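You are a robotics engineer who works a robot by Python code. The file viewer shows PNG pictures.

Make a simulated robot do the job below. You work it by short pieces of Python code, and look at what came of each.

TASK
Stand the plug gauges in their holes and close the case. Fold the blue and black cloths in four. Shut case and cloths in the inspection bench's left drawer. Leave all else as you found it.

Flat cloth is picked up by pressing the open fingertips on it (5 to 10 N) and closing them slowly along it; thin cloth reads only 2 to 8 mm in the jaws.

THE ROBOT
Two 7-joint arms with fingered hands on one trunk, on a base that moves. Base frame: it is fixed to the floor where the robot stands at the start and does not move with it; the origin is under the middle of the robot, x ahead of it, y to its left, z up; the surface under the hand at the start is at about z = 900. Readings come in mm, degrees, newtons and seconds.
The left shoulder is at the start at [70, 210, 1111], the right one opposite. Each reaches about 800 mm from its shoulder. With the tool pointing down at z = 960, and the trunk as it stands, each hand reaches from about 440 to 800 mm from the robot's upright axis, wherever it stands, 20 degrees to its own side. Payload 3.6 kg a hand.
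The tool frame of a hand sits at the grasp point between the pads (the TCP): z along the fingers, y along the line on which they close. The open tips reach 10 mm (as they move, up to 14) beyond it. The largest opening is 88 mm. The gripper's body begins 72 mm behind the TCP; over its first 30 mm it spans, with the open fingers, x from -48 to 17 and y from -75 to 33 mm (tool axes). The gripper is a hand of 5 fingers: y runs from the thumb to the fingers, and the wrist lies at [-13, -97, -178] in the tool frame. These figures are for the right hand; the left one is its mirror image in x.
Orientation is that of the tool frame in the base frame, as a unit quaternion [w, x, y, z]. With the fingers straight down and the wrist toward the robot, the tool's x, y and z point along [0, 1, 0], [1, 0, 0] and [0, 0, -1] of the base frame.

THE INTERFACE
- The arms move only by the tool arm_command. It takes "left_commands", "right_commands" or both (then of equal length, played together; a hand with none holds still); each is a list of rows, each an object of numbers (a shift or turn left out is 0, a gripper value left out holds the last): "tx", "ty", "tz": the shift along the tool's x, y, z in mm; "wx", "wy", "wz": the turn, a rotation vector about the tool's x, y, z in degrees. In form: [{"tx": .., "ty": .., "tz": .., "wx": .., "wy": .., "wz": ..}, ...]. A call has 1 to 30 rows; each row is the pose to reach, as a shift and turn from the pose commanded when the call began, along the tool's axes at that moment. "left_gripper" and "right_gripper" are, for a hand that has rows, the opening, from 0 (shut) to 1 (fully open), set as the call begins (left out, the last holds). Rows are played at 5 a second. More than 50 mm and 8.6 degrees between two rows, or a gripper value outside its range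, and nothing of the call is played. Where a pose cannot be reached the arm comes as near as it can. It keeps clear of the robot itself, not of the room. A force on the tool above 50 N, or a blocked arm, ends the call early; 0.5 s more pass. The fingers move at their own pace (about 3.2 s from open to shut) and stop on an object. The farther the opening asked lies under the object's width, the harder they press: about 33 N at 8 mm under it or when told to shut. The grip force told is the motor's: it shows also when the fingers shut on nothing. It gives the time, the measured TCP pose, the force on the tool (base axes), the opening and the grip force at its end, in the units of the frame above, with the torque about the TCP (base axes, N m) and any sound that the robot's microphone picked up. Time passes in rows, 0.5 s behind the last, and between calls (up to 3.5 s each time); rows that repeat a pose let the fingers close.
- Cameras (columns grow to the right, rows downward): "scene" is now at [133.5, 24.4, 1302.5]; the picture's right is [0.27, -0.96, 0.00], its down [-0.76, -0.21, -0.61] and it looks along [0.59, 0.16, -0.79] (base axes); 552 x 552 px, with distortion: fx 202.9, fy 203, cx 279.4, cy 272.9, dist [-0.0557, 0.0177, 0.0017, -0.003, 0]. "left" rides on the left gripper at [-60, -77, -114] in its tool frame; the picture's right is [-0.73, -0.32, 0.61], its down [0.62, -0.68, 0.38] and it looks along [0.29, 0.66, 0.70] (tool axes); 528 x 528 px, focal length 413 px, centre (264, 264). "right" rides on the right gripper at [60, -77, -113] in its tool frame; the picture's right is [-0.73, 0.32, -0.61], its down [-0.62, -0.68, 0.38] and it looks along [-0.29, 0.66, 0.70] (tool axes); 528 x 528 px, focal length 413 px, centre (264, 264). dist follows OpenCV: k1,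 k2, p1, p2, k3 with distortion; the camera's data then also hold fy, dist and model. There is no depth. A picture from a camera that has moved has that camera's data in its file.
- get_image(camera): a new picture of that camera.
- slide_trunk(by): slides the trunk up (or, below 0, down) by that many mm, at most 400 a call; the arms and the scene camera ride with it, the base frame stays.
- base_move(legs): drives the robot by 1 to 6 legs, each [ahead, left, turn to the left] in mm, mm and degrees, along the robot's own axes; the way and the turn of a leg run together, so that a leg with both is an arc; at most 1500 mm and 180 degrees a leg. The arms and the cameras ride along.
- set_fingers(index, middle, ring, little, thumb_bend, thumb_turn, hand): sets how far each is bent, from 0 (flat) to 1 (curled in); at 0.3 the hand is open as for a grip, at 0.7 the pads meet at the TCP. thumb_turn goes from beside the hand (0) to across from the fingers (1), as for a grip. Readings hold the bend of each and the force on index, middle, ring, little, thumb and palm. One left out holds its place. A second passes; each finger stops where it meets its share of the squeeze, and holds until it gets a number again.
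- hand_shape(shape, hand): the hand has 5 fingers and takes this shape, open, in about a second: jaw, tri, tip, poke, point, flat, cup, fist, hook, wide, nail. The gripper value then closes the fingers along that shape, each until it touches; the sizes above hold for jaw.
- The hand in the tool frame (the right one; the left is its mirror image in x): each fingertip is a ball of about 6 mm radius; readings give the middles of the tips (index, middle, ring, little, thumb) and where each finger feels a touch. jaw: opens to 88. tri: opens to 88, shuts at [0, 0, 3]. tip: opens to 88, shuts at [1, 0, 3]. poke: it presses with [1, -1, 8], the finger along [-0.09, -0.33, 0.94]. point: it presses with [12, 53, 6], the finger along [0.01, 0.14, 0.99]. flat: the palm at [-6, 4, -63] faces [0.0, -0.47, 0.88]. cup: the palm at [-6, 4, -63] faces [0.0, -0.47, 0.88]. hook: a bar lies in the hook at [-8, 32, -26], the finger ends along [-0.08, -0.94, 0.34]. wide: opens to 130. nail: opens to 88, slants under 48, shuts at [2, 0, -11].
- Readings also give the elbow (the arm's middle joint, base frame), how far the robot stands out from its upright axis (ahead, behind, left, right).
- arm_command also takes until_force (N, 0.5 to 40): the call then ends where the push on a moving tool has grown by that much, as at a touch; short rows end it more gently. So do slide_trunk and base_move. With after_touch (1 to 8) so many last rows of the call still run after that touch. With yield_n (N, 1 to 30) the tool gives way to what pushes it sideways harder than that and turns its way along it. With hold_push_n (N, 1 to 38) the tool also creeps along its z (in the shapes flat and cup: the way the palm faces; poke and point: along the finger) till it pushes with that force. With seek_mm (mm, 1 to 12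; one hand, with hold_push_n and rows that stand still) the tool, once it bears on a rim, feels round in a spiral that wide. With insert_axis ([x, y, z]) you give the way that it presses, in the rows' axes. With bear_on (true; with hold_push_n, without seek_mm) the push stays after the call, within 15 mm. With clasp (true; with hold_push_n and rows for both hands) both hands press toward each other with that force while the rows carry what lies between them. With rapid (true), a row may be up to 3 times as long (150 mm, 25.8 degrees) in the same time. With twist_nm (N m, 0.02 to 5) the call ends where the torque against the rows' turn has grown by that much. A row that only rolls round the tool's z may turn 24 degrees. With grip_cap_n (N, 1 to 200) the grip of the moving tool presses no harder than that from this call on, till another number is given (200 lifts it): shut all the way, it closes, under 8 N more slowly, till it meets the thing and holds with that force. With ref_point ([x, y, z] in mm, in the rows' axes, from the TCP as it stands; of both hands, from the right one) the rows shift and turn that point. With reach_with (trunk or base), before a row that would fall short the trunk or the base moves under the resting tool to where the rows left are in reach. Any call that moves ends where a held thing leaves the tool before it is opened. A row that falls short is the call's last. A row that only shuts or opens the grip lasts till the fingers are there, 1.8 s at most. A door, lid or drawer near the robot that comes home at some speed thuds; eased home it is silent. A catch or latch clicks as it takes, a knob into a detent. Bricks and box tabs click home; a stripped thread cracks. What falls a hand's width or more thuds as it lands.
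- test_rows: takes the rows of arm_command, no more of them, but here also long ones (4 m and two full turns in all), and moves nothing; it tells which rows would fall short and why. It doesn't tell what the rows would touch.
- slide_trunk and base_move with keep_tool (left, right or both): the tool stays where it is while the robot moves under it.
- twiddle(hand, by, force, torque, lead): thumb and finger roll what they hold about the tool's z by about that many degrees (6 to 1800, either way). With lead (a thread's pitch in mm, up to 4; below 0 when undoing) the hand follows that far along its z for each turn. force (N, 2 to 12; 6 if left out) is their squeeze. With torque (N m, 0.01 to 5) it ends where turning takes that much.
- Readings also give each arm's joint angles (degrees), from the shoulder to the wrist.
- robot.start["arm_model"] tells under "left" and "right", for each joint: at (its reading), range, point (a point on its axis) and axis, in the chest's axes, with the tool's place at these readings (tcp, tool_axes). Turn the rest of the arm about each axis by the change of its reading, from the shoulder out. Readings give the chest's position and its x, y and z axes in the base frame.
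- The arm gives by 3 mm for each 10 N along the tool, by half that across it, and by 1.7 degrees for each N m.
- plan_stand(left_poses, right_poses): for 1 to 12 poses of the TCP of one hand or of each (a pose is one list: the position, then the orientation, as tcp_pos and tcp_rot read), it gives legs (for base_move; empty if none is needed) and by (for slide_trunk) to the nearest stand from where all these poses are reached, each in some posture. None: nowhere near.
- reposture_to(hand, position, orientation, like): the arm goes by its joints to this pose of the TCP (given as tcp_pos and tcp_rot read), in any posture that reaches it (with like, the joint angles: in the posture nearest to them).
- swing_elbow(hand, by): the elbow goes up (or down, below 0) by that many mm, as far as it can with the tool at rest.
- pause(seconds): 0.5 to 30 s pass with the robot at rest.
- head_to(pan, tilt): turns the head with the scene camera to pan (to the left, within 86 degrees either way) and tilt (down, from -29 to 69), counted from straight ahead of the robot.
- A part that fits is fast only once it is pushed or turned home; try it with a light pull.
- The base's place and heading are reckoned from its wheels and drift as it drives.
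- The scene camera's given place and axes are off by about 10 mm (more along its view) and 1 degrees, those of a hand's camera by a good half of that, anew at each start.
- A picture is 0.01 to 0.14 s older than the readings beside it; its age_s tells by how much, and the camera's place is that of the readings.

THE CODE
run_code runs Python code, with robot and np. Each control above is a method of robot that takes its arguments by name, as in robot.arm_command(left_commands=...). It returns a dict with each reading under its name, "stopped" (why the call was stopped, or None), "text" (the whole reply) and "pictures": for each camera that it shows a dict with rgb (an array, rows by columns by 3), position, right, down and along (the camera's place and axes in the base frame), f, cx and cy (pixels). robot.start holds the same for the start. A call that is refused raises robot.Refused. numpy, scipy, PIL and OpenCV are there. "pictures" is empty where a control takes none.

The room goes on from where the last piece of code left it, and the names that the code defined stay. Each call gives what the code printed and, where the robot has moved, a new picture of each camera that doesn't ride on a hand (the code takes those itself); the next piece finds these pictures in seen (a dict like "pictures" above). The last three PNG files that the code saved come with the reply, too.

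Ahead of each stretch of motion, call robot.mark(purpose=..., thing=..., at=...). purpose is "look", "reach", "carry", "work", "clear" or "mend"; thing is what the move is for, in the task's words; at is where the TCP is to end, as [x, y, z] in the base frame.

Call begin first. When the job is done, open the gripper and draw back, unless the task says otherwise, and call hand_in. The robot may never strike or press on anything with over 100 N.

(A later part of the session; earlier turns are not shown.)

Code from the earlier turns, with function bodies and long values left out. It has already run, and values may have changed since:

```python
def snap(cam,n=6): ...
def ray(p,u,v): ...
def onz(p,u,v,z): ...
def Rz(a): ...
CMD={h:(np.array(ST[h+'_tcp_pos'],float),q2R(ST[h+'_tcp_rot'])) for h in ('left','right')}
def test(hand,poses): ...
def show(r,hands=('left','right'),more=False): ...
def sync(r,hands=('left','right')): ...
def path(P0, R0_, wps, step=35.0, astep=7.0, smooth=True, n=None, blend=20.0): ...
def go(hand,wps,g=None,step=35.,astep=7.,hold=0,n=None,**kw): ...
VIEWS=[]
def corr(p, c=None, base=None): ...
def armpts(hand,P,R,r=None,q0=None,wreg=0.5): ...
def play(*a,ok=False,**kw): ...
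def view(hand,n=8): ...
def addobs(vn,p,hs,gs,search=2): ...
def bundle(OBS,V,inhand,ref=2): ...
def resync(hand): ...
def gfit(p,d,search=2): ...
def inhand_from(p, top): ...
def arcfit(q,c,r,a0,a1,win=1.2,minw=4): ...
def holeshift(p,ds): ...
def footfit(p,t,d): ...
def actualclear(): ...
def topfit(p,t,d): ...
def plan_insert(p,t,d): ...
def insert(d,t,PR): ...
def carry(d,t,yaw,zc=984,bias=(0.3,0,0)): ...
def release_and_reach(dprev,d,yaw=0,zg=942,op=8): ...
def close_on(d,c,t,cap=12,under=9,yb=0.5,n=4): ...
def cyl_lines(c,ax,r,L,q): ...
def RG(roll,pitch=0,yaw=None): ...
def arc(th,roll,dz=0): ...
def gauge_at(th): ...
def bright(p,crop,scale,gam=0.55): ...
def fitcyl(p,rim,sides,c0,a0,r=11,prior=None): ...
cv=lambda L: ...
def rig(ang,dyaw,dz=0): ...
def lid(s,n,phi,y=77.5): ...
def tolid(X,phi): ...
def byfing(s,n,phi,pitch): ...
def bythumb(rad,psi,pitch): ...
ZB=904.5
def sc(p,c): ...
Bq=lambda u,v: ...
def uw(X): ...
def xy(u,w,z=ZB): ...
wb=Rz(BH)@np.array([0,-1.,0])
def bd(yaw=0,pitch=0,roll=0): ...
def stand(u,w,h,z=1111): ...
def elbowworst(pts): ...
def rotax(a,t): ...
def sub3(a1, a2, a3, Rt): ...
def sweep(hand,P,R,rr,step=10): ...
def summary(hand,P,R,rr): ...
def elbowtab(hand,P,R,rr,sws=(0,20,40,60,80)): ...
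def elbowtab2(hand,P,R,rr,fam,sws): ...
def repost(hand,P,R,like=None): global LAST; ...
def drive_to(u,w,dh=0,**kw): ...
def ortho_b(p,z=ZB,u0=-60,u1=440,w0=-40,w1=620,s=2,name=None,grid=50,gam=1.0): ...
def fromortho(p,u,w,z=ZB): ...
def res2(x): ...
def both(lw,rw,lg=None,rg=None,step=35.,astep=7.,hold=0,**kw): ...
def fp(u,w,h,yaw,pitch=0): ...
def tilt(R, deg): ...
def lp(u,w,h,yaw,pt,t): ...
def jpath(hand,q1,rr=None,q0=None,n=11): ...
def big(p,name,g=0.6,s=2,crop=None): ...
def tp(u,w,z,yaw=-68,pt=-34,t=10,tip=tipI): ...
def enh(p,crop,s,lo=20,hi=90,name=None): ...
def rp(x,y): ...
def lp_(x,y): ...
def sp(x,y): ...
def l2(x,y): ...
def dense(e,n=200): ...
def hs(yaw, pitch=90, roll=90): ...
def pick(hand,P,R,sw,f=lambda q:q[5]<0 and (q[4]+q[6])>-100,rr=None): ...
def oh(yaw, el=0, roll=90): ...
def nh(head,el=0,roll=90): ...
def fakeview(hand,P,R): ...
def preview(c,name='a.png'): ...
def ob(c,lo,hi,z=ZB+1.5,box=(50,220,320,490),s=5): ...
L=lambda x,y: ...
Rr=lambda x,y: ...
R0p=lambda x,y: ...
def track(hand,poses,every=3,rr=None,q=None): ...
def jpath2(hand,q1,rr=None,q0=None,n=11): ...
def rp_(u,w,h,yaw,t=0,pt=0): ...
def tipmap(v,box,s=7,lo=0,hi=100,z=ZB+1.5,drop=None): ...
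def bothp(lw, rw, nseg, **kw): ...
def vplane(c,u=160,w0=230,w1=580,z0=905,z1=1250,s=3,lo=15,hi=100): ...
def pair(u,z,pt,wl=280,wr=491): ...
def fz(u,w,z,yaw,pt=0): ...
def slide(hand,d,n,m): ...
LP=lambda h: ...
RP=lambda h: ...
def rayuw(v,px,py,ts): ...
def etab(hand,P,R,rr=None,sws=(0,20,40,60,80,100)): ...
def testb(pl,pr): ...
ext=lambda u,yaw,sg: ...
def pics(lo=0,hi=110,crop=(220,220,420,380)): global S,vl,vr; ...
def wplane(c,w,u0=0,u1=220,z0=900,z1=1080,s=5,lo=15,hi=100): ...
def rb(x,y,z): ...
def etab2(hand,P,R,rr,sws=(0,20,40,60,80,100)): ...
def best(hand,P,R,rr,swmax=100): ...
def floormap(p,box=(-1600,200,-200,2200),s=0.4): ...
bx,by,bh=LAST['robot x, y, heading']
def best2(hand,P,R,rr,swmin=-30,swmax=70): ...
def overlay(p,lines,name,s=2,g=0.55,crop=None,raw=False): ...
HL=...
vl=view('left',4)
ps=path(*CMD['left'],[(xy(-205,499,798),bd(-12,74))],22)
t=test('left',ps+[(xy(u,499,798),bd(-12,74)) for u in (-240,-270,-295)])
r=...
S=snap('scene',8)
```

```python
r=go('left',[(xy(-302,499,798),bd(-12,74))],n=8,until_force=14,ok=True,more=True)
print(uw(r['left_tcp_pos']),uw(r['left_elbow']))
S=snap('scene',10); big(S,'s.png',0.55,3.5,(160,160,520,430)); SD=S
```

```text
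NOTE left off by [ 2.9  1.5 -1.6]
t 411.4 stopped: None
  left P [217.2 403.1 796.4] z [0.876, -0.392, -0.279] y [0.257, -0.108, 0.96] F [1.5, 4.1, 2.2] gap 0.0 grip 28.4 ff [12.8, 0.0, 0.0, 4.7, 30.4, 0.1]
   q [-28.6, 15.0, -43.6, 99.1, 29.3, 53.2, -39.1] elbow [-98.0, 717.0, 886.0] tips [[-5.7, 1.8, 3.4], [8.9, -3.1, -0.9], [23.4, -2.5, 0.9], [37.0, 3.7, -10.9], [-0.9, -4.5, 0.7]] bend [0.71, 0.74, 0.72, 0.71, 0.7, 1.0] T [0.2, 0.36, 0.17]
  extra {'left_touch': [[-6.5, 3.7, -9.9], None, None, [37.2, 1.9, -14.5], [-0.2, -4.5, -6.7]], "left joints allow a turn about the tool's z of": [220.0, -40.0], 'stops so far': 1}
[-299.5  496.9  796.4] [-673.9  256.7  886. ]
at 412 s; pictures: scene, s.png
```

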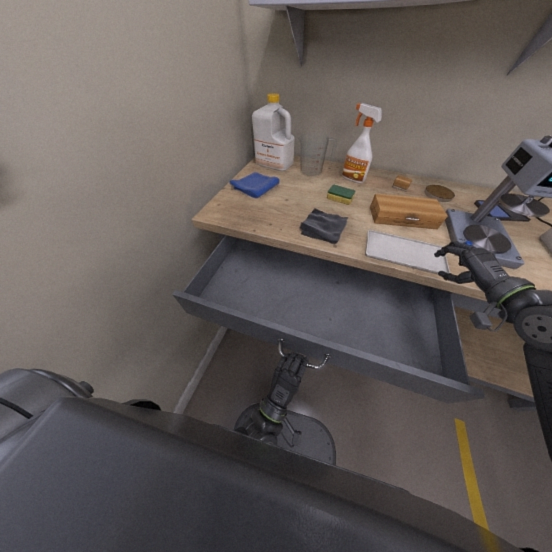

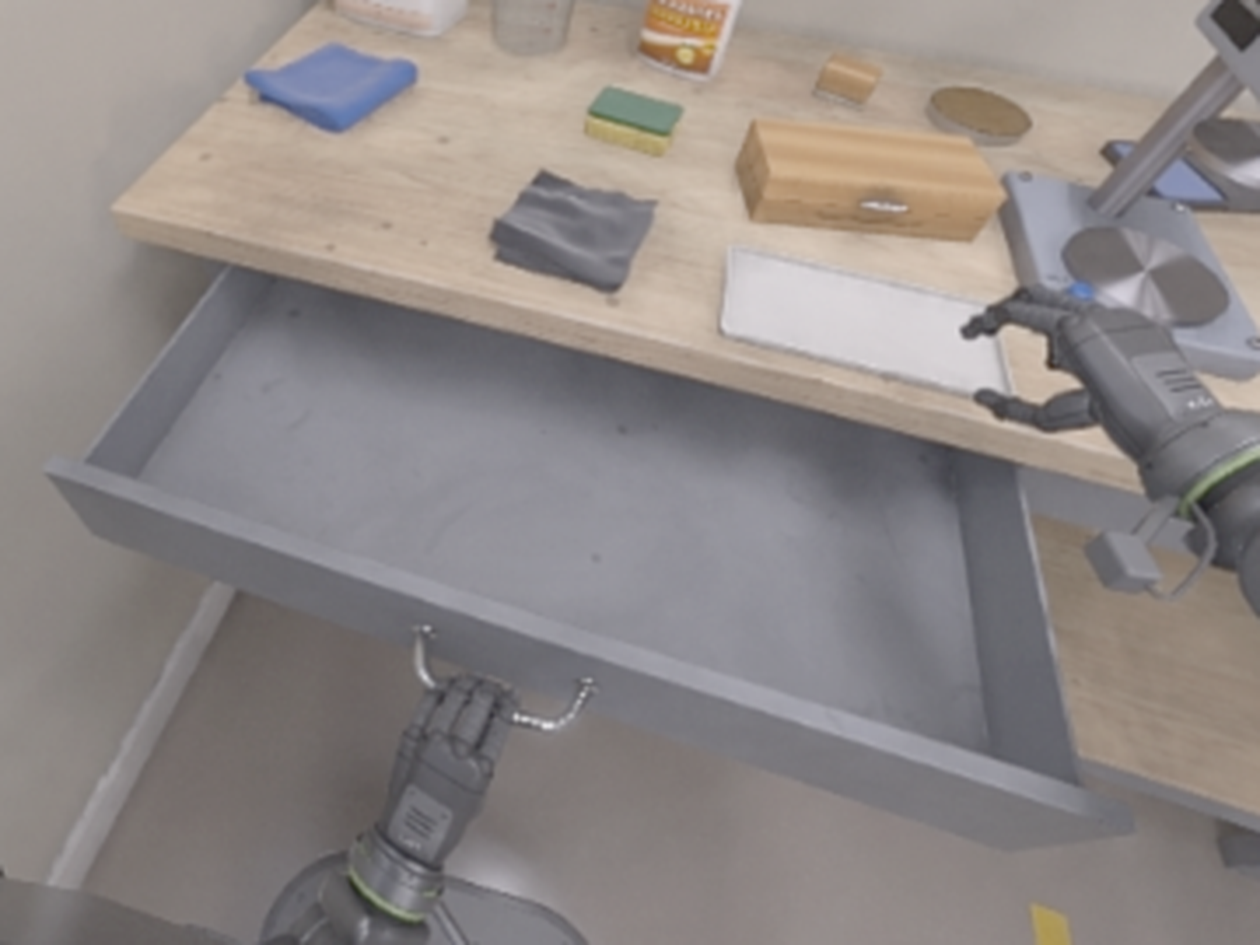

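```python
c=corr(SD)
def px(x,y): return 160+x/3.5,160+y/3.5
for z in (740,750,760,770):
    print(z,'spot',uw(onz(c,335.5,295,z)),uw(onz(c,330,319.4,z)),'floor edge L',uw(onz(c,*px(140,478),z)),uw(onz(c,*px(272,282),z)),'R',uw(onz(c,*px(990,752),z)),uw(onz(c,*px(958,455),z)))
for z in (835,845,857):
    print(z,'wall top L',uw(onz(c,*px(86,460),z)),uw(onz(c,*px(228,268),z)),'R',uw(onz(c,*px(1080,785),z)),uw(onz(c,*px(1018,466),z)))
for nm,p_ in (('FL out',(47,472)),('FL in',(54,457)),('FR out',(1133,830)),('FR in',(1126,799)),('mid in',(540,614)),('mid out',(533,637))):
    print(nm,uw(onz(c,*px(*p_),857)))
for nm,p_ in (('FL bot',(93,533)),('FR bot',(1005,850))): print(nm,uw(onz(c,*px(*p_),741)))
ob(c,0,160,z=ZB+2,box=(-20,400,0,900),s=1.6).save('o.png')
```

```text
740 spot [-40.9 544.6 740. ] [-138.8  542.7  740. ] floor edge L [-198.3   97.8  740. ] [101.5  96.9 740. ] R [-205.9  875.8  740. ] [ 95.3 886.6 740. ]
750 spot [-47.8 543.6 750. ] [-144.1  541.8  750. ] floor edge L [-202.7  104.2  750. ] [ 92.2 103.3 750. ] R [-210.1  869.3  750. ] [ 86.  879.9 750. ]
760 spot [-54.8 542.6 760. ] [-149.5  540.8  760. ] floor edge L [-207.   110.6  760. ] [ 82.9 109.7 760. ] R [-214.3  862.8  760. ] [ 76.8 873.2 760. ]
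770 spot [-61.8 541.6 770. ] [-154.8  539.8  770. ] floor edge L [-211.4  116.9  770. ] [ 73.6 116.1 770. ] R [-218.5  856.3  770. ] [ 67.6 866.5 770. ]
835 wall top L [-239.1  104.   835. ] [ 18.1 103.  835. ] R [-249.   868.5  835. ] [ 12.5 873.5 835. ]
845 wall top L [-243.4  111.5  845. ] [  8.7 110.5 845. ] R [-253.2  860.9  845. ] [  3.2 865.8 845. ]
857 wall top L [-248.7  120.4  857. ] [ -2.6 119.5 857. ] R [-258.2  851.8  857. ] [ -7.9 856.6 857. ]
FL out [-269.    96.7  857. ]
FL in [-254.8   93.1  857. ]
FR out [-275.1  876.9  857. ]
FR in [-257.7  877.5  857. ]
mid in [-256.   501.9  857. ]
mid out [-273.5  501.1  857. ]
FL bot [-266.1   89.2  741. ]
FR bot [-275.5  876.1  741. ]
at 412 s; pictures: o.png
```

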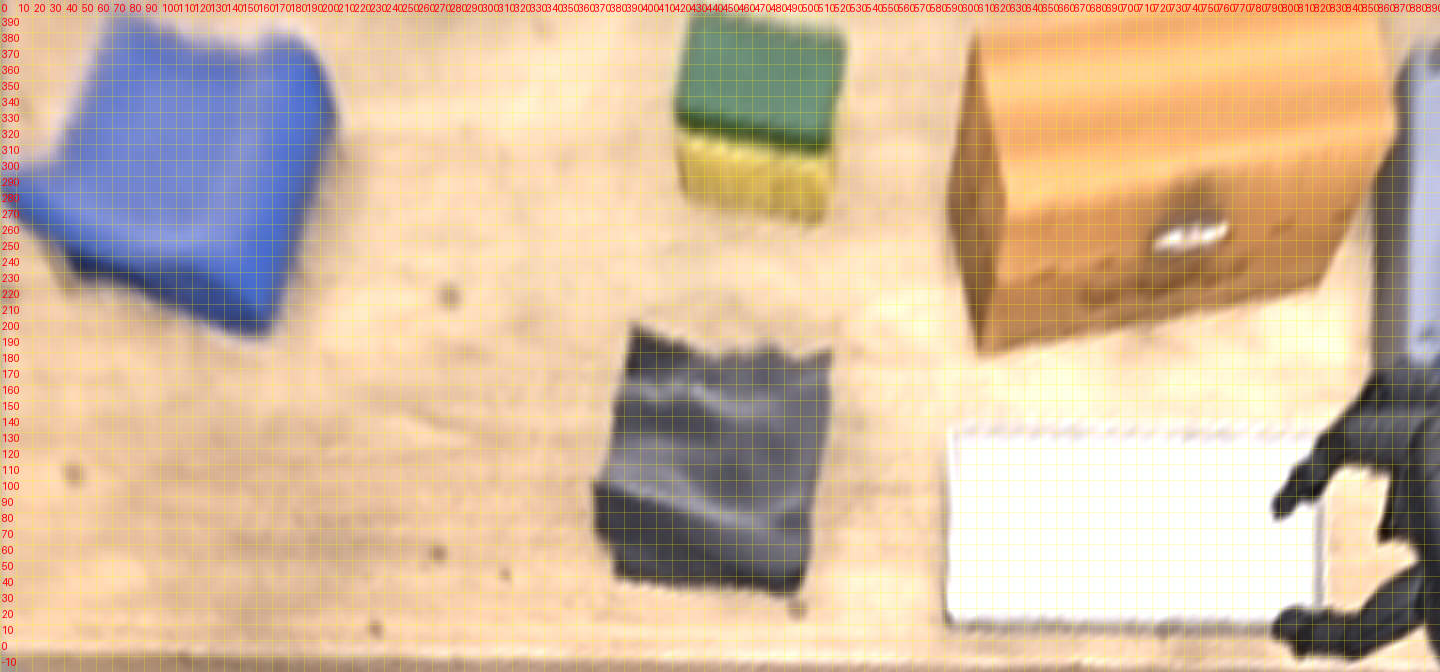

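```python
KP=(('case','right',(xy(256,728,912),bd(28,0))),('case up','right',(xy(235,730,965),bd(28,0))),('case over','right',(xy(-105,735,935),bd(18,0))),('case in','right',(xy(-115,735,758),bd(16,0))),
        ('blkL','left',fz(55,483,912,-88,0)),('blkR','right',fz(150,493,912,85,0)),('blkL up','left',fz(-165,450,980,-85,0)),('blkR up','right',fz(-70,450,980,85,0)),('blkL in','left',fz(-175,520,762,-85,-20)),('blkR in','right',fz(-78,520,762,85,20)),
        ('blue','left',fz(222,152,915,10,0)),('blue up','left',fz(120,200,1090,0,20)),('blue over','left',fz(-80,200,1000,-30,10)),('blue in','left',fz(-170,300,765,-40,0)))
print([k[0] for k in KP])
for bu in (-425,-445,-465):
  for bw in (480,520):
    for cz in (1260,1290,1320):
        rr=stand(bu,bw,3.8,cz); print(bu,bw,cz,[int(best(h,P,R,rr,90)) for _,h,(P,R) in KP])
```

```text
['case', 'case up', 'case over', 'case in', 'blkL', 'blkR', 'blkL up', 'blkR up', 'blkL in', 'blkR in', 'blue', 'blue up', 'blue over', 'blue in']
-425 480 1260 [42, 38, -1, 26, 37, 32, 1, 17, 23, 48, 34, 23, 2, 22]
-425 480 1290 [45, 41, 1, 33, 39, 34, 3, 19, 24, 55, 37, 24, 4, 28]
-425 480 1320 [43, 43, 6, 40, 41, 35, 7, 22, 29, 58, 41, 25, 8, 35]
-425 520 1260 [43, 38, -1, 25, 35, 33, -1, 21, 24, 49, 37, 25, 7, 23]
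-425 520 1290 [46, 41, -1, 31, 37, 35, 1, 24, 24, 56, 40, 26, 9, 30]
-425 520 1320 [47, 43, 3, 38, 39, 36, 5, 26, 29, 56, 44, 28, 13, 37]
-445 480 1260 [42, 38, 0, 28, 35, 30, 4, 21, 25, 51, 36, 26, 5, 24]
-445 480 1290 [38, 40, 4, 35, 37, 31, 7, 23, 25, 58, 39, 28, 7, 30]
-445 480 1320 [29, 43, 8, 42, 39, 32, 10, 26, 29, 58, 43, 30, 11, 37]
-445 520 1260 [43, 38, -1, 27, 34, 31, 2, 25, 26, 52, 38, 30, 10, 25]
-445 520 1290 [42, 41, 1, 33, 36, 32, 5, 27, 25, 55, 42, 31, 12, 32]
-445 520 1320 [34, 44, 6, 40, 38, 33, 8, 30, 29, 54, 40, 32, 15, 39]
-465 480 1260 [30, 37, 2, 31, 34, 27, 8, 25, 27, 55, 38, 28, 8, 26]
-465 480 1290 [17, 40, 6, 37, 36, 28, 10, 27, 26, 58, 42, 29, 11, 32]
-465 480 1320 [-1, 42, 11, 44, 37, 28, 14, 30, 30, 55, 33, 31, 14, 39]
-465 520 1260 [35, 38, 0, 29, 32, 28, 6, 29, 28, 53, 40, 33, 13, 27]
-465 520 1290 [26, 41, 4, 35, 34, 29, 8, 31, 27, 53, 35, 35, 15, 34]
-465 520 1320 [-1, 43, 9, 42, 36, 25, 12, 34, 29, 52, 24, 37, 18, 41]
at 412 s; pictures: none, as the robot has not moved
```

```python
robot.mark(purpose='clear',thing="bench's left drawer",at=xy(-335,490,950).tolist())
P,R=CMD['left']; P1=xy(-300,498,797)
ps=[(P1,R)]*4+path(P1,R,[(xy(-334,492,799),bd(-15,70))],14)
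t=test('left',ps); print(t[:200])
r=play(left=ps,lg=0.36,ok=True,more=True)
if not r['stopped']:
    r=robot.slide_trunk(by=float(1310-r['chest position'][2])); LAST=r; sync(r); show(r); print(r['chest position'])
    r=robot.hand_shape(shape='wide',hand='right'); LAST=r; show(r,['right'],True)
print(uw(CMD['left'][0]),uw(CMD['right'][0]))
vr=view('right',6); big(vr,'r.png',0.5,2); S=snap('scene',8); big(S,'s.png',0.55,2)
```

```text
every row is in reach
left fingertips at the last pose, as now bent (base frame): [[186.0, 409.0, 800.0], [187.0, 424.0, 796.0], [195.0, 436.0, 797.0], [194.0, 452.0, 805.0], [184.0, 416.0, 794.0]]
t 413.6 stopped: None
  left P [184.5 415.  798.7] z [0.835, -0.43, -0.343] y [0.306, -0.156, 0.939] F [-4.5, -0.5, 1.7] gap 29.2 grip 0.0 ff [0.0, 0.1, 0.1, 0.0, 0.0, 0.0]
   q [-34.1, 19.6, -43.8, 105.1, 29.6, 49.8, -39.7] elbow [-117.0, 744.0, 904.0] tips [[-4.9, 21.8, 4.4], [9.9, 22.4, 3.0], [23.2, 22.5, 0.2], [36.6, 24.3, -10.2], [0.3, -22.2, 2.6]] bend [0.55, 0.56, 0.56, 0.56, 0.57, 1.0] T [0.19, 0.34, 0.41]
  extra {"left joints allow a turn about the tool's z of": [160.0, -40.0], 'stops so far': 1}
t 415.9 stopped: None
  left P [185.4 415.6 947.9] z [0.835, -0.431, -0.342] y [0.305, -0.155, 0.94] F [-4.9, -0.1, 1.3] gap 29.2 grip 0.1 ff [0.1, 0.0, 0.0, 0.0, 0.0, 0.0]
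  right P [ 413.   101.8 1138. ] z [0.641, 0.178, -0.746] y [0.718, 0.204, 0.665] F [0.0, -0.9, 1.3] gap 32.5 grip 0.1 ff [0.1, 0.1, 0.0, 0.0, 0.1, 0.0]
  extra {'the left forearm leant on something, up to 18 N': '', 'stops so far': 1}
[-79.5, 440.5, 1309.5]
t 416.9 stopped: None
  right P [ 412.7  101.8 1139.1] z [0.642, 0.179, -0.745] y [0.717, 0.203, 0.667] F [0.1, -0.8, 1.2] gap 127.7 grip 0.1 ff [0.0, 0.0, 0.1, 0.0, 0.0, 0.1]
   q [3.1, 39.9, 6.7, 121.2, 56.8, -42.0, -9.0] elbow [-32.0, 20.0, 1078.0] tips [[5.3, 69.5, -10.5], [-8.6, 69.0, -9.1], [-23.9, 67.5, -11.3], [-40.4, 55.5, -21.3], [-1.0, -70.3, -10.9]] bend [0.14, 0.17, 0.16, 0.18, 0.0, 1.0] T [0.01, 0.18, 0.14]
  extra {'the left forearm leant on something, up to 13 N': '', 'stops so far': 1}
[-333.2  491.4  947.9] [ -44.4  750.  1138. ]
at 417 s; pictures: scene, r.png, s.png
```

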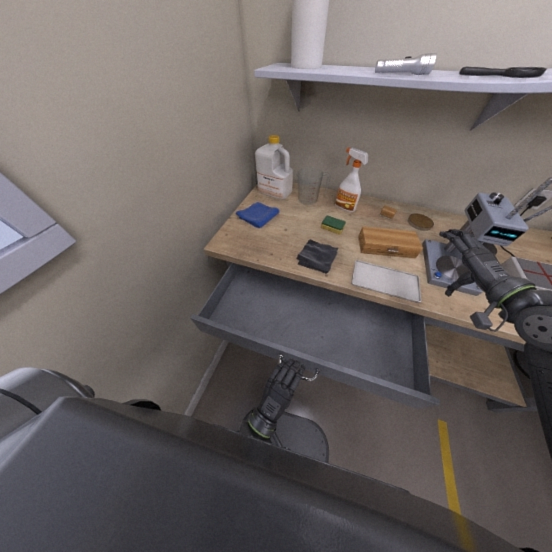

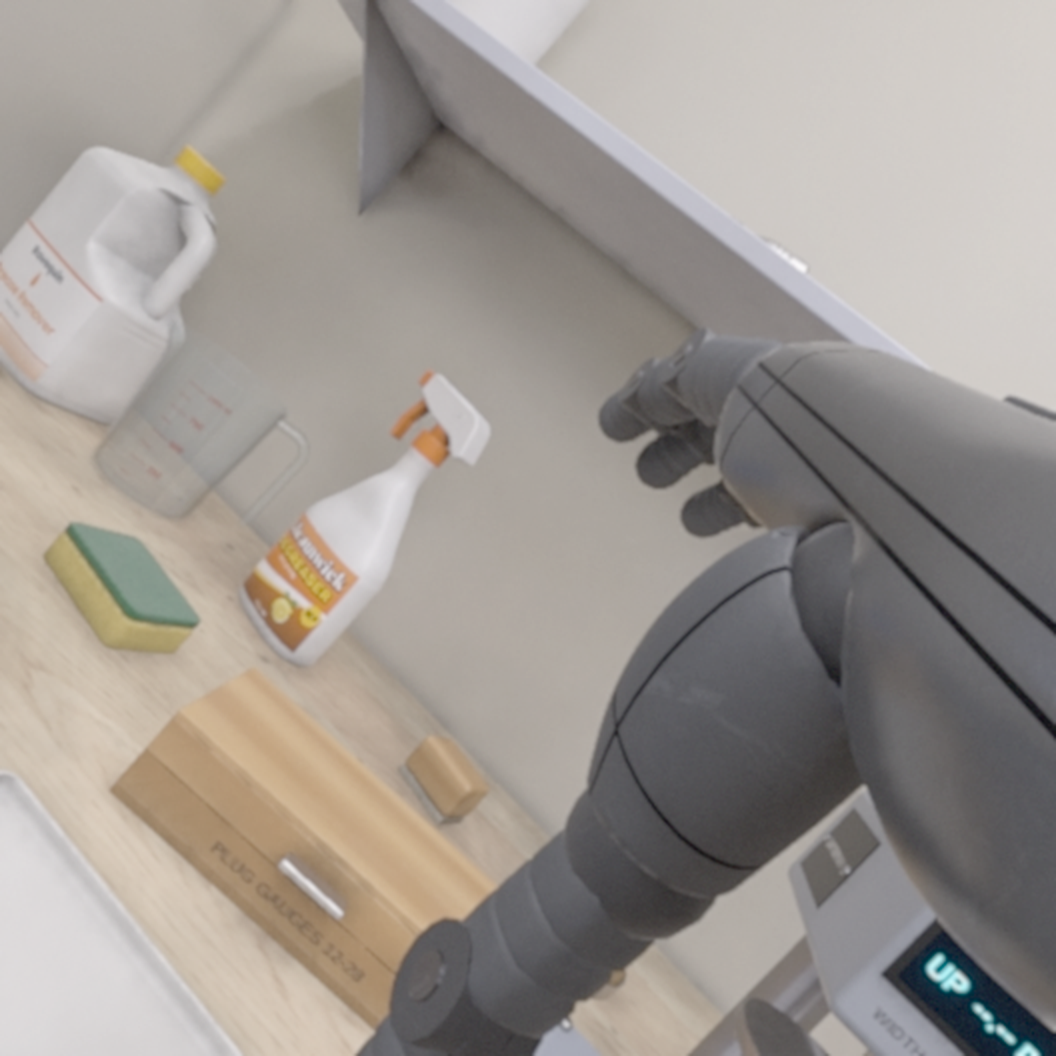

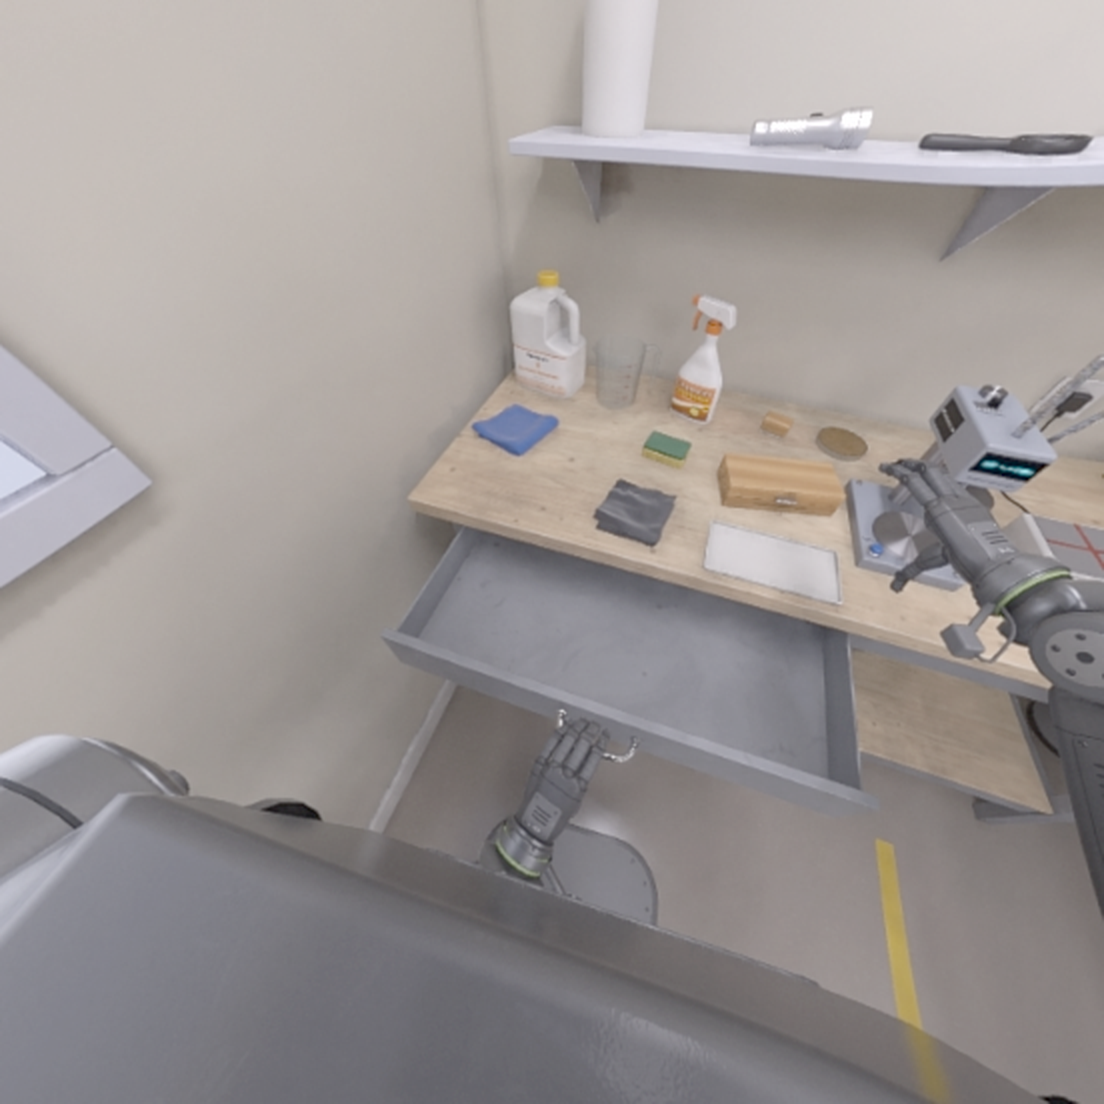

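```python
print(r['text'])
q,e,mg,pts=armpts('left',*CMD['left']); print(q); 
for p_ in pts: print(np.round(uw(p_)), np.round(Rz(-bh)@(p_-np.array([bx,by,0]))))
```

```text
clock: 416.9
left_tcp_pos: [185.3, 415.5, 948.1]
left_tcp_rot: [0.49, 0.699, 0.427, 0.298]
left_contact_force: [-5.0, -0.2, 1.5]
left_ft_torque: [0.17, 0.34, 0.38]
left_finger_gap: 29.2
left_grip_force: 0.1
left_shape: jaw
left_bend: [0.55, 0.56, 0.56, 0.56, 0.57, 1.0]
left_finger forces: [0.0, 0.1, 0.1, 0.0, 0.0, 0.1]
left_fingertips: [[-4.9, 21.8, 4.4], [9.9, 22.4, 3.0], [23.2, 22.5, 0.2], [36.6, 24.3, -10.2], [0.3, -22.2, 2.6]]
left_joint angles: [-33.7, 20.3, -44.6, 105.2, 30.5, 50.3, -40.5]
left_elbow: [-114.0, 747.0, 1053.0]
right_tcp_pos: [412.7, 101.8, 1139.1]
right_tcp_rot: [0.216, 0.564, 0.745, 0.284]
right_contact_force: [0.1, -0.8, 1.2]
right_ft_torque: [0.01, 0.18, 0.14]
right_finger_gap: 127.7
right_grip_force: 0.1
right_shape: wide
right_bend: [0.14, 0.17, 0.16, 0.18, 0.0, 1.0]
right_finger forces: [0.0, 0.0, 0.1, 0.0, 0.0, 0.1]
right_fingertips: [[5.3, 69.5, -10.5], [-8.6, 69.0, -9.1], [-23.9, 67.5, -11.3], [-40.4, 55.5, -21.3], [-1.0, -70.3, -10.9]]
right_joint angles: [3.1, 39.9, 6.7, 121.2, 56.8, -42.0, -9.0]
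right_elbow: [-32.0, 20.0, 1078.0]
the left forearm leant on something, up to 13 N
trunk travel left (down, up): [-846.0, 94.0]
robot x, y, heading: [-82.1, 445.8, -8.4]
stands out: [600.0, 270.0, 370.0, 480.0]
chest position: [-79.2, 440.4, 1309.5]
chest axes: [[0.9893, -0.1457, -0.0023], [0.1457, 0.9893, 0.0004], [0.0022, -0.0007, 1.0]]
head pan, tilt: [15.4, 52.4]
stops so far: 1
[-32.5  21.3 -45.9 105.1  32.8  51.1 -41.8]
[-539.  378. 1310.] [  71.  136. 1310.]
[-543.  311. 1310.] [  71.  204. 1310.]
[-591.  280. 1238.] [  25.  237. 1238.]
[-690.  228. 1052.] [ -69.  296. 1052.]
[-644.  288.  991.] [-28. 232. 991.]
[-523.  427.  918.] [ 84.  86. 918.]
[-472.  441.  934.] [133.  69. 934.]
at 417 s; pictures: none, as the robot has not moved
```

```python
robot.mark(purpose='look',thing='what the left forearm touches',at=CMD['left'][0].tolist())
r=robot.head_to(pan=86,tilt=52); LAST=r; show(r,['left'],True)
S=snap('scene',8); big(S,'s.png',0.55,2); print(uw(S['position']))
```

```text
t 418.7 stopped: None
  left P [185.2 415.5 947.9] z [0.835, -0.43, -0.344] y [0.306, -0.157, 0.939] F [-5.0, -0.1, 1.4] gap 29.2 grip 0.1 ff [0.0, 0.1, 0.0, 0.1, 0.0, 0.1]
   q [-33.7, 20.3, -44.6, 105.2, 30.5, 50.3, -40.5] elbow [-114.0, 747.0, 1053.0] tips [[-4.9, 21.8, 4.4], [9.9, 22.4, 3.0], [23.2, 22.5, 0.2], [36.6, 24.3, -10.2], [0.3, -22.2, 2.6]] bend [0.55, 0.56, 0.56, 0.56, 0.57, 1.0] T [0.17, 0.34, 0.36]
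  extra {'the left forearm leant on something, up to 11 N': '', 'stops so far': 1}
[-546.5  435.4 1501.8]
at 419 s; pictures: scene, s.png
```

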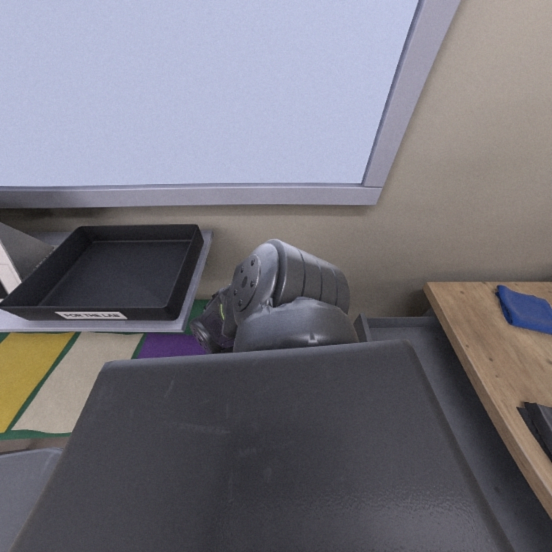

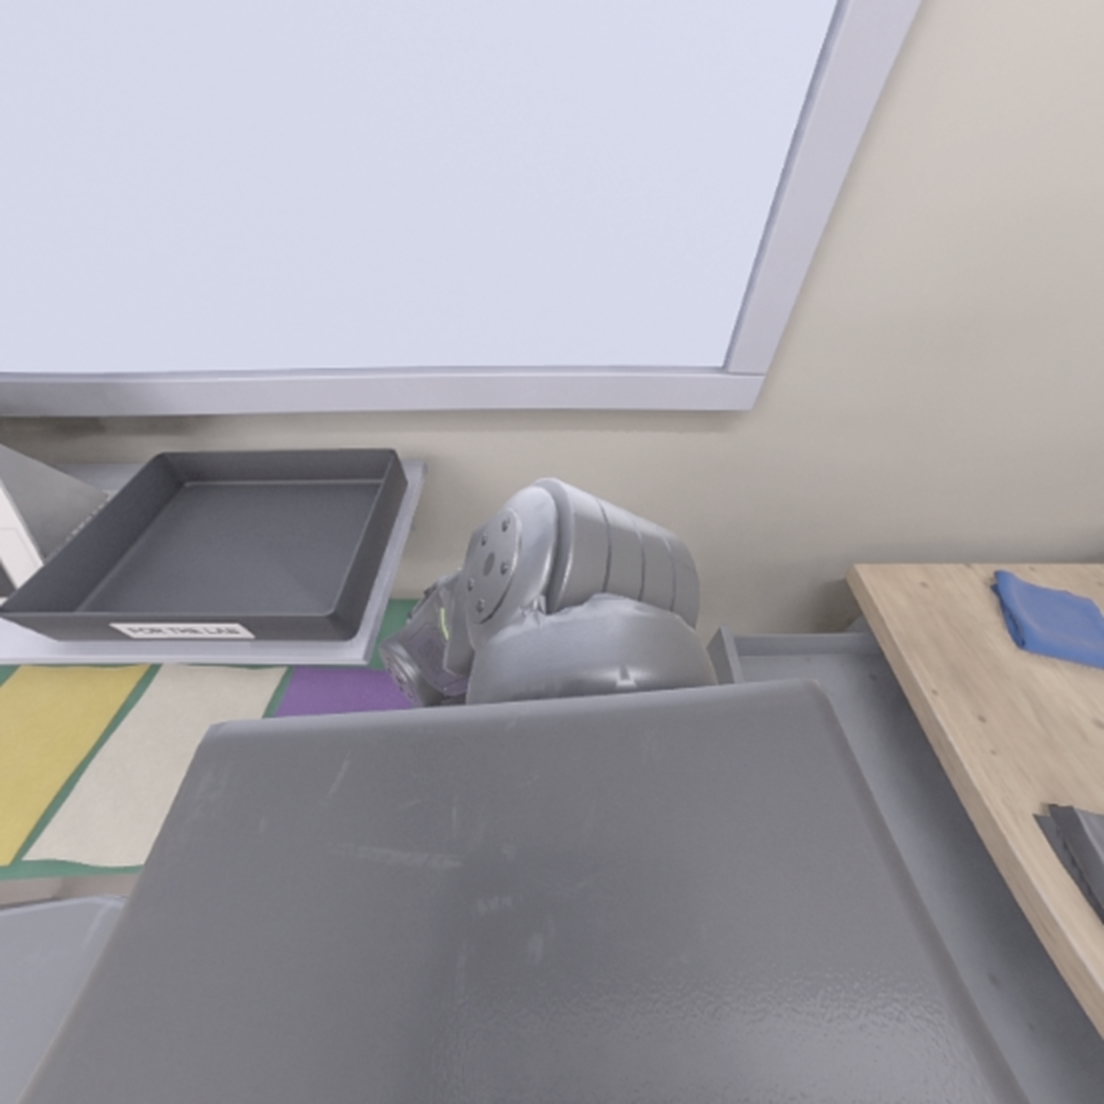

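```python
c=corr(S)
def onw(c,px,py,w):
    d=ray(c,px,py); o=np.asarray(c['position']); t=(w-uw(o)[1])/(d@wb); return o+d*t
X=onw(c,425/2,460/2,-55); print('shelf far corner',uw(X)); print('near corner',uw(onz(c,368/2,662/2,X[2])))
SHELF_PIC=S
robot.mark(purpose='reach',thing='case',at=xy(256,728,915).tolist())
r=drive_to(-445,512,0)
r=robot.head_to(pan=3,tilt=58); LAST=r; show(r,more=True)
print(uw(CMD['left'][0]),uw(CMD['right'][0]),uw(r['left_elbow']),uw(r['right_elbow']))
S=snap('scene',8); big(S,'s.png',0.55,2); vr=view('right',6); big(vr,'r.png',0.5,2)
```

```text
shelf far corner [-749.9  -55.  1104.7]
near corner [-745.5  260.4 1104.7]
t 420.9 stopped: None
  left P [336.1 386.4 948.9] z [0.833, -0.434, -0.343] y [0.304, -0.158, 0.939] F [-4.6, 0.0, 2.2] gap 29.2 grip 0.1 ff [0.1, 0.1, 0.0, 0.1, 0.1, 0.1]
  right P [ 562.    72.  1140.1] z [0.644, 0.177, -0.744] y [0.717, 0.199, 0.668] F [-0.3, -1.3, 1.9] gap 129.3 grip 0.0 ff [0.0, 0.0, 0.0, 0.0, 0.0, 0.0]
  extra {'the left forearm leant on something, up to 10 N': '', 'stops so far': 1}
  base [70.5, 415.2, -8.4] [70.5, 412.8, 1309.6] [600.0, 270.0, 370.0, 480.0]
t 422.8 stopped: None
  left P [336.5 386.3 948.7] z [0.833, -0.435, -0.341] y [0.303, -0.157, 0.94] F [-4.8, -0.1, 2.1] gap 29.2 grip 0.0 ff [0.0, 0.1, 0.1, 0.1, 0.0, 0.0]
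   q [-33.7, 20.2, -44.5, 105.3, 30.6, 50.1, -40.5] elbow [39.0, 719.0, 1053.0] tips [[-4.9, 21.8, 4.4], [9.9, 22.4, 3.0], [23.2, 22.5, 0.2], [36.6, 24.3, -10.2], [0.3, -22.2, 2.6]] bend [0.55, 0.56, 0.56, 0.56, 0.57, 1.0] T [0.2, 0.43, 0.37]
  right P [ 562.6   71.9 1139.8] z [0.643, 0.176, -0.746] y [0.718, 0.201, 0.666] F [0.3, -0.8, 1.8] gap 129.3 grip 0.0 ff [0.0, 0.1, 0.0, 0.0, 0.0, 0.1]
   q [3.3, 39.8, 6.5, 121.0, 56.8, -42.1, -9.0] elbow [120.0, -8.0, 1078.0] tips [[4.6, 70.0, -12.1], [-10.6, 70.7, -11.3], [-22.9, 71.3, -14.1], [-39.1, 65.3, -32.2], [-0.5, -70.5, -12.6]] bend [0.13, 0.15, 0.12, 0.0, 0.0, 1.0] T [-0.01, 0.28, 0.16]
  extra {'stops so far': 1}
[-179.5  488.   948.9] [ 107.7  747.6 1139.1] [-540.4  225.8 1053. ] [-307.6  919.3 1078. ]
at 423 s; pictures: scene, s.png, r.png
```

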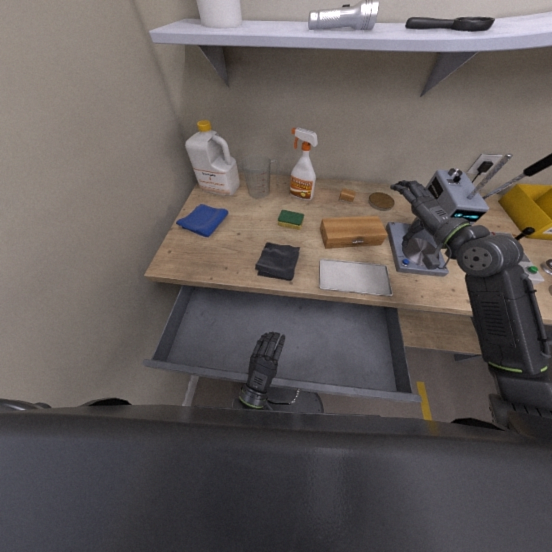

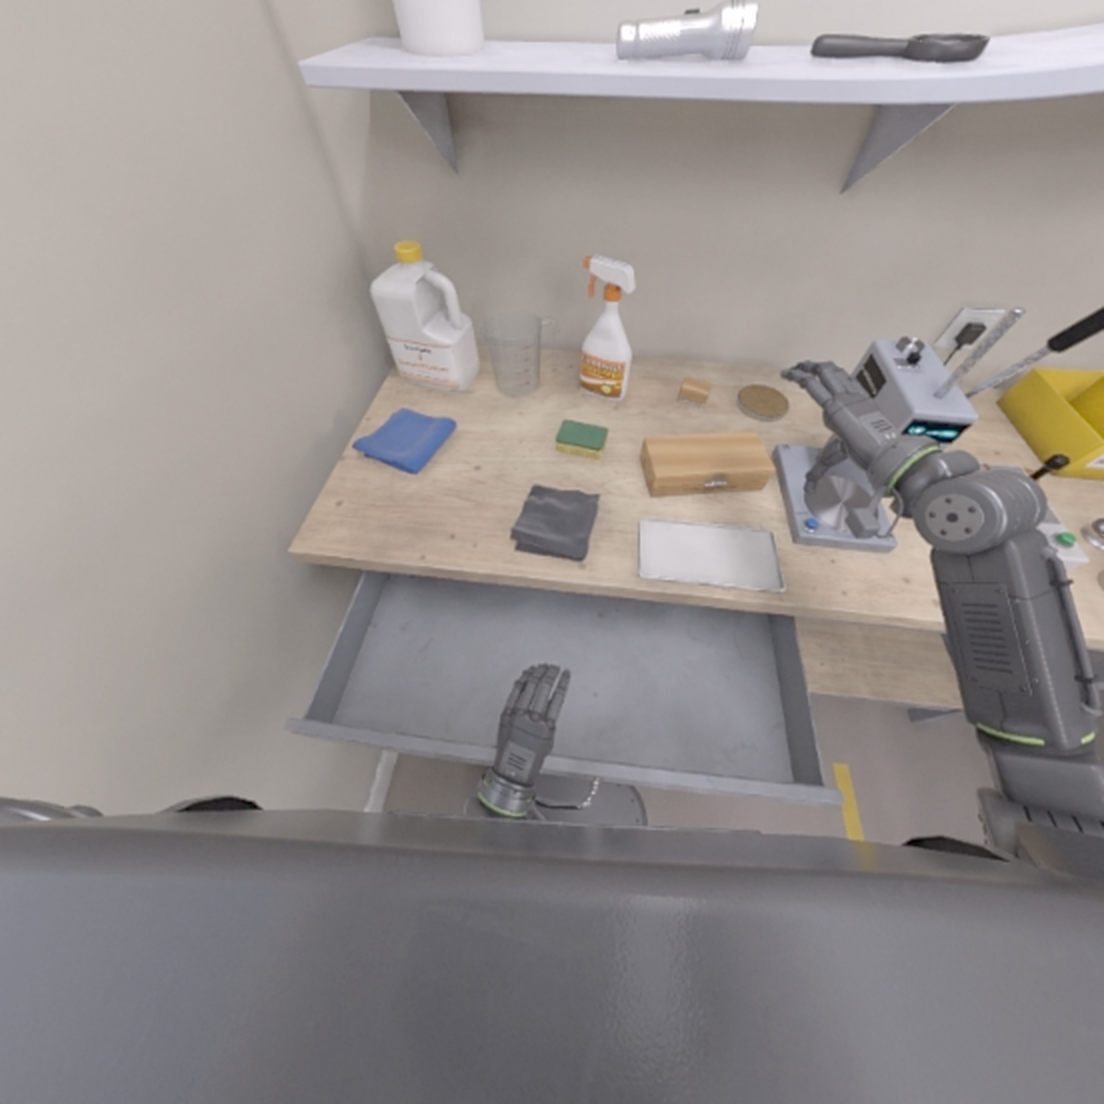

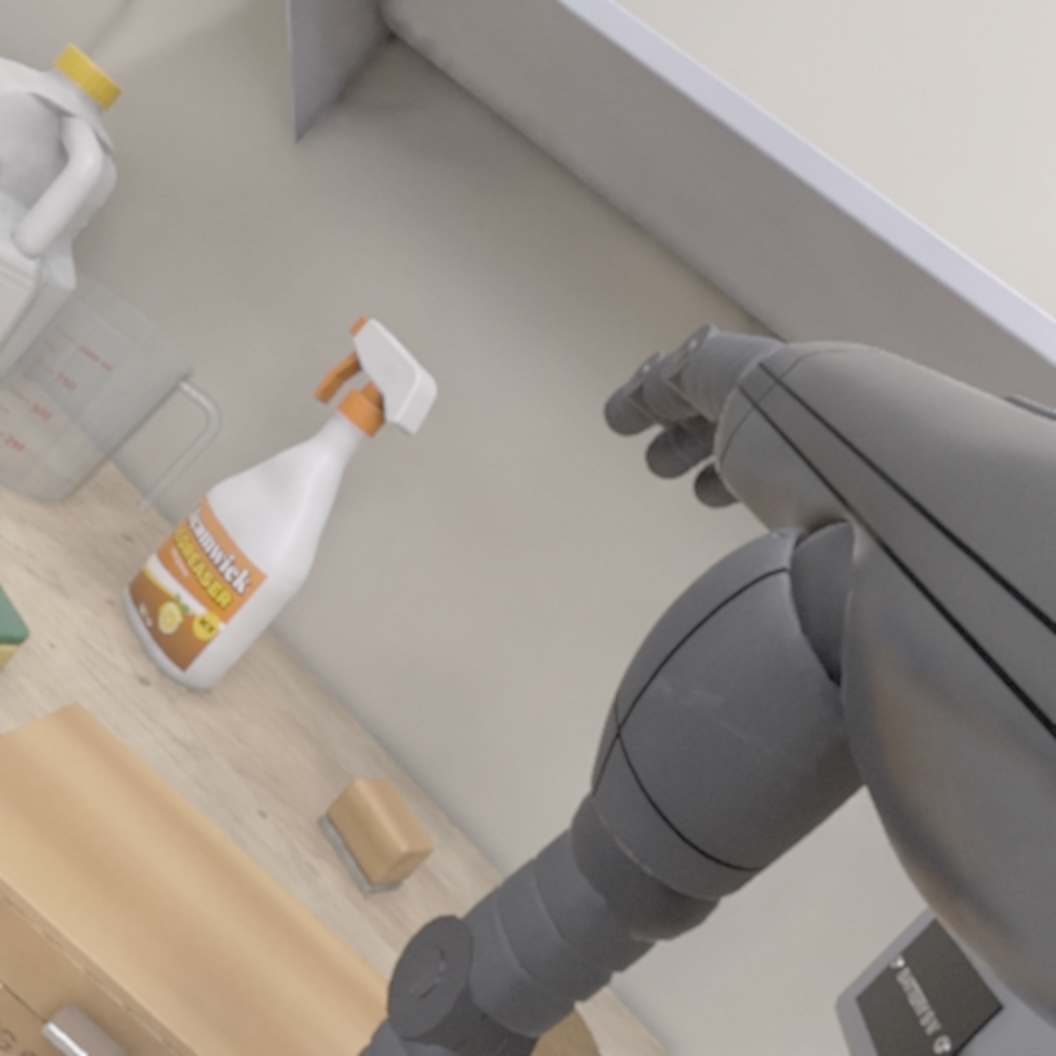

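```python
def toolpt(v,px,py,x):
    c=corr(v); d=v['R'].T@ray(c,px,py); o=v['R'].T@(np.asarray(c['position'])-v['P']); t=(x-o[0])/d[0]; return np.round(o+d*t,1)
print('wide: tip',toolpt(vr,628/2,412/2,4.6),'DIP',toolpt(vr,650/2,368/2,12),'PIP',toolpt(vr,695/2,345/2,13),'MCP',toolpt(vr,760/2,430/2,12))
print('thumb IP',toolpt(vr,428/2,972/2,8),'thumb MCP?',toolpt(vr,620/2,860/2,0),'inner edge',[toolpt(vr,x/2,y/2,0) for x,y in ((462,918),(520,868),(570,830),(590,785),(610,690),(680,590))])
v2=[v for v in VIEWS if v['hand']=='right'][-3]
print(v2['tips']); print('tri .36: tip',toolpt(v2,512/2,580/2,6.8),'DIP',toolpt(v2,530/2,522/2,13),'PIP',toolpt(v2,600/2,452/2,14),'thumb IP',toolpt(v2,455/2,800/2,8))
def caselines(x0=667,x1=769,y0=-32,y1=188,dx=0,dy=0):
    U=lambda x,y,z: tuple(uw(np.array([x+dx,y+dy,z])))
    L=[]
    for z,col in ((904.5,(255,0,0)),(931,(255,255,0)),(961,(0,255,0))):
        L.append(([U(x0,y0,z),U(x0,y1,z),U(x1,y1,z),U(x1,y0,z),U(x0,y0,z)],col))
    L.append(([U(x0,57,945),U(655,57,945),U(655,97,945),U(x0,97,945)],(0,255,255)))
    return L
overlay(vr,caselines(),'r.png'); overlay(S,caselines(),'s.png',8,crop=(300,190,420,280)); overlay([v for v in VIEWS if v['hand']=='right'][-2],caselines(),'r2.png')
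```

```text
wide: tip [  4.6  74.5 -10. ] DIP [ 12.   68.  -26.7] PIP [ 13.   59.1 -42.9] MCP [ 12.   14.  -65.6]
thumb IP [  8.  -56.1 -25.5] thumb MCP? [  0.  -40.2 -44.5] inner edge [array([  0. , -44.8, -14. ]), array([  0. , -38.7, -24.1]), array([  0. , -34.5, -32.8]), array([  0. , -28.1, -34.1]), array([  0. , -11.3, -31.7]), array([  0. ,   4.8, -41.8])]
[[  6.8  21.4   3.6]
 [ -7.   22.5   3.3]
 [-20.9  -5.5 -45.4]
 [-30.6  -7.5 -51.3]
 [ -0.4 -23.6   2. ]]
tri .36: tip [ 6.8 24.6  5.4] DIP [13.  30.5 -5.2] PIP [ 14.   37.8 -24.7] thumb IP [  8.  -31.3 -13.8]
at 423 s; pictures: r.png, s.png, r2.png
```

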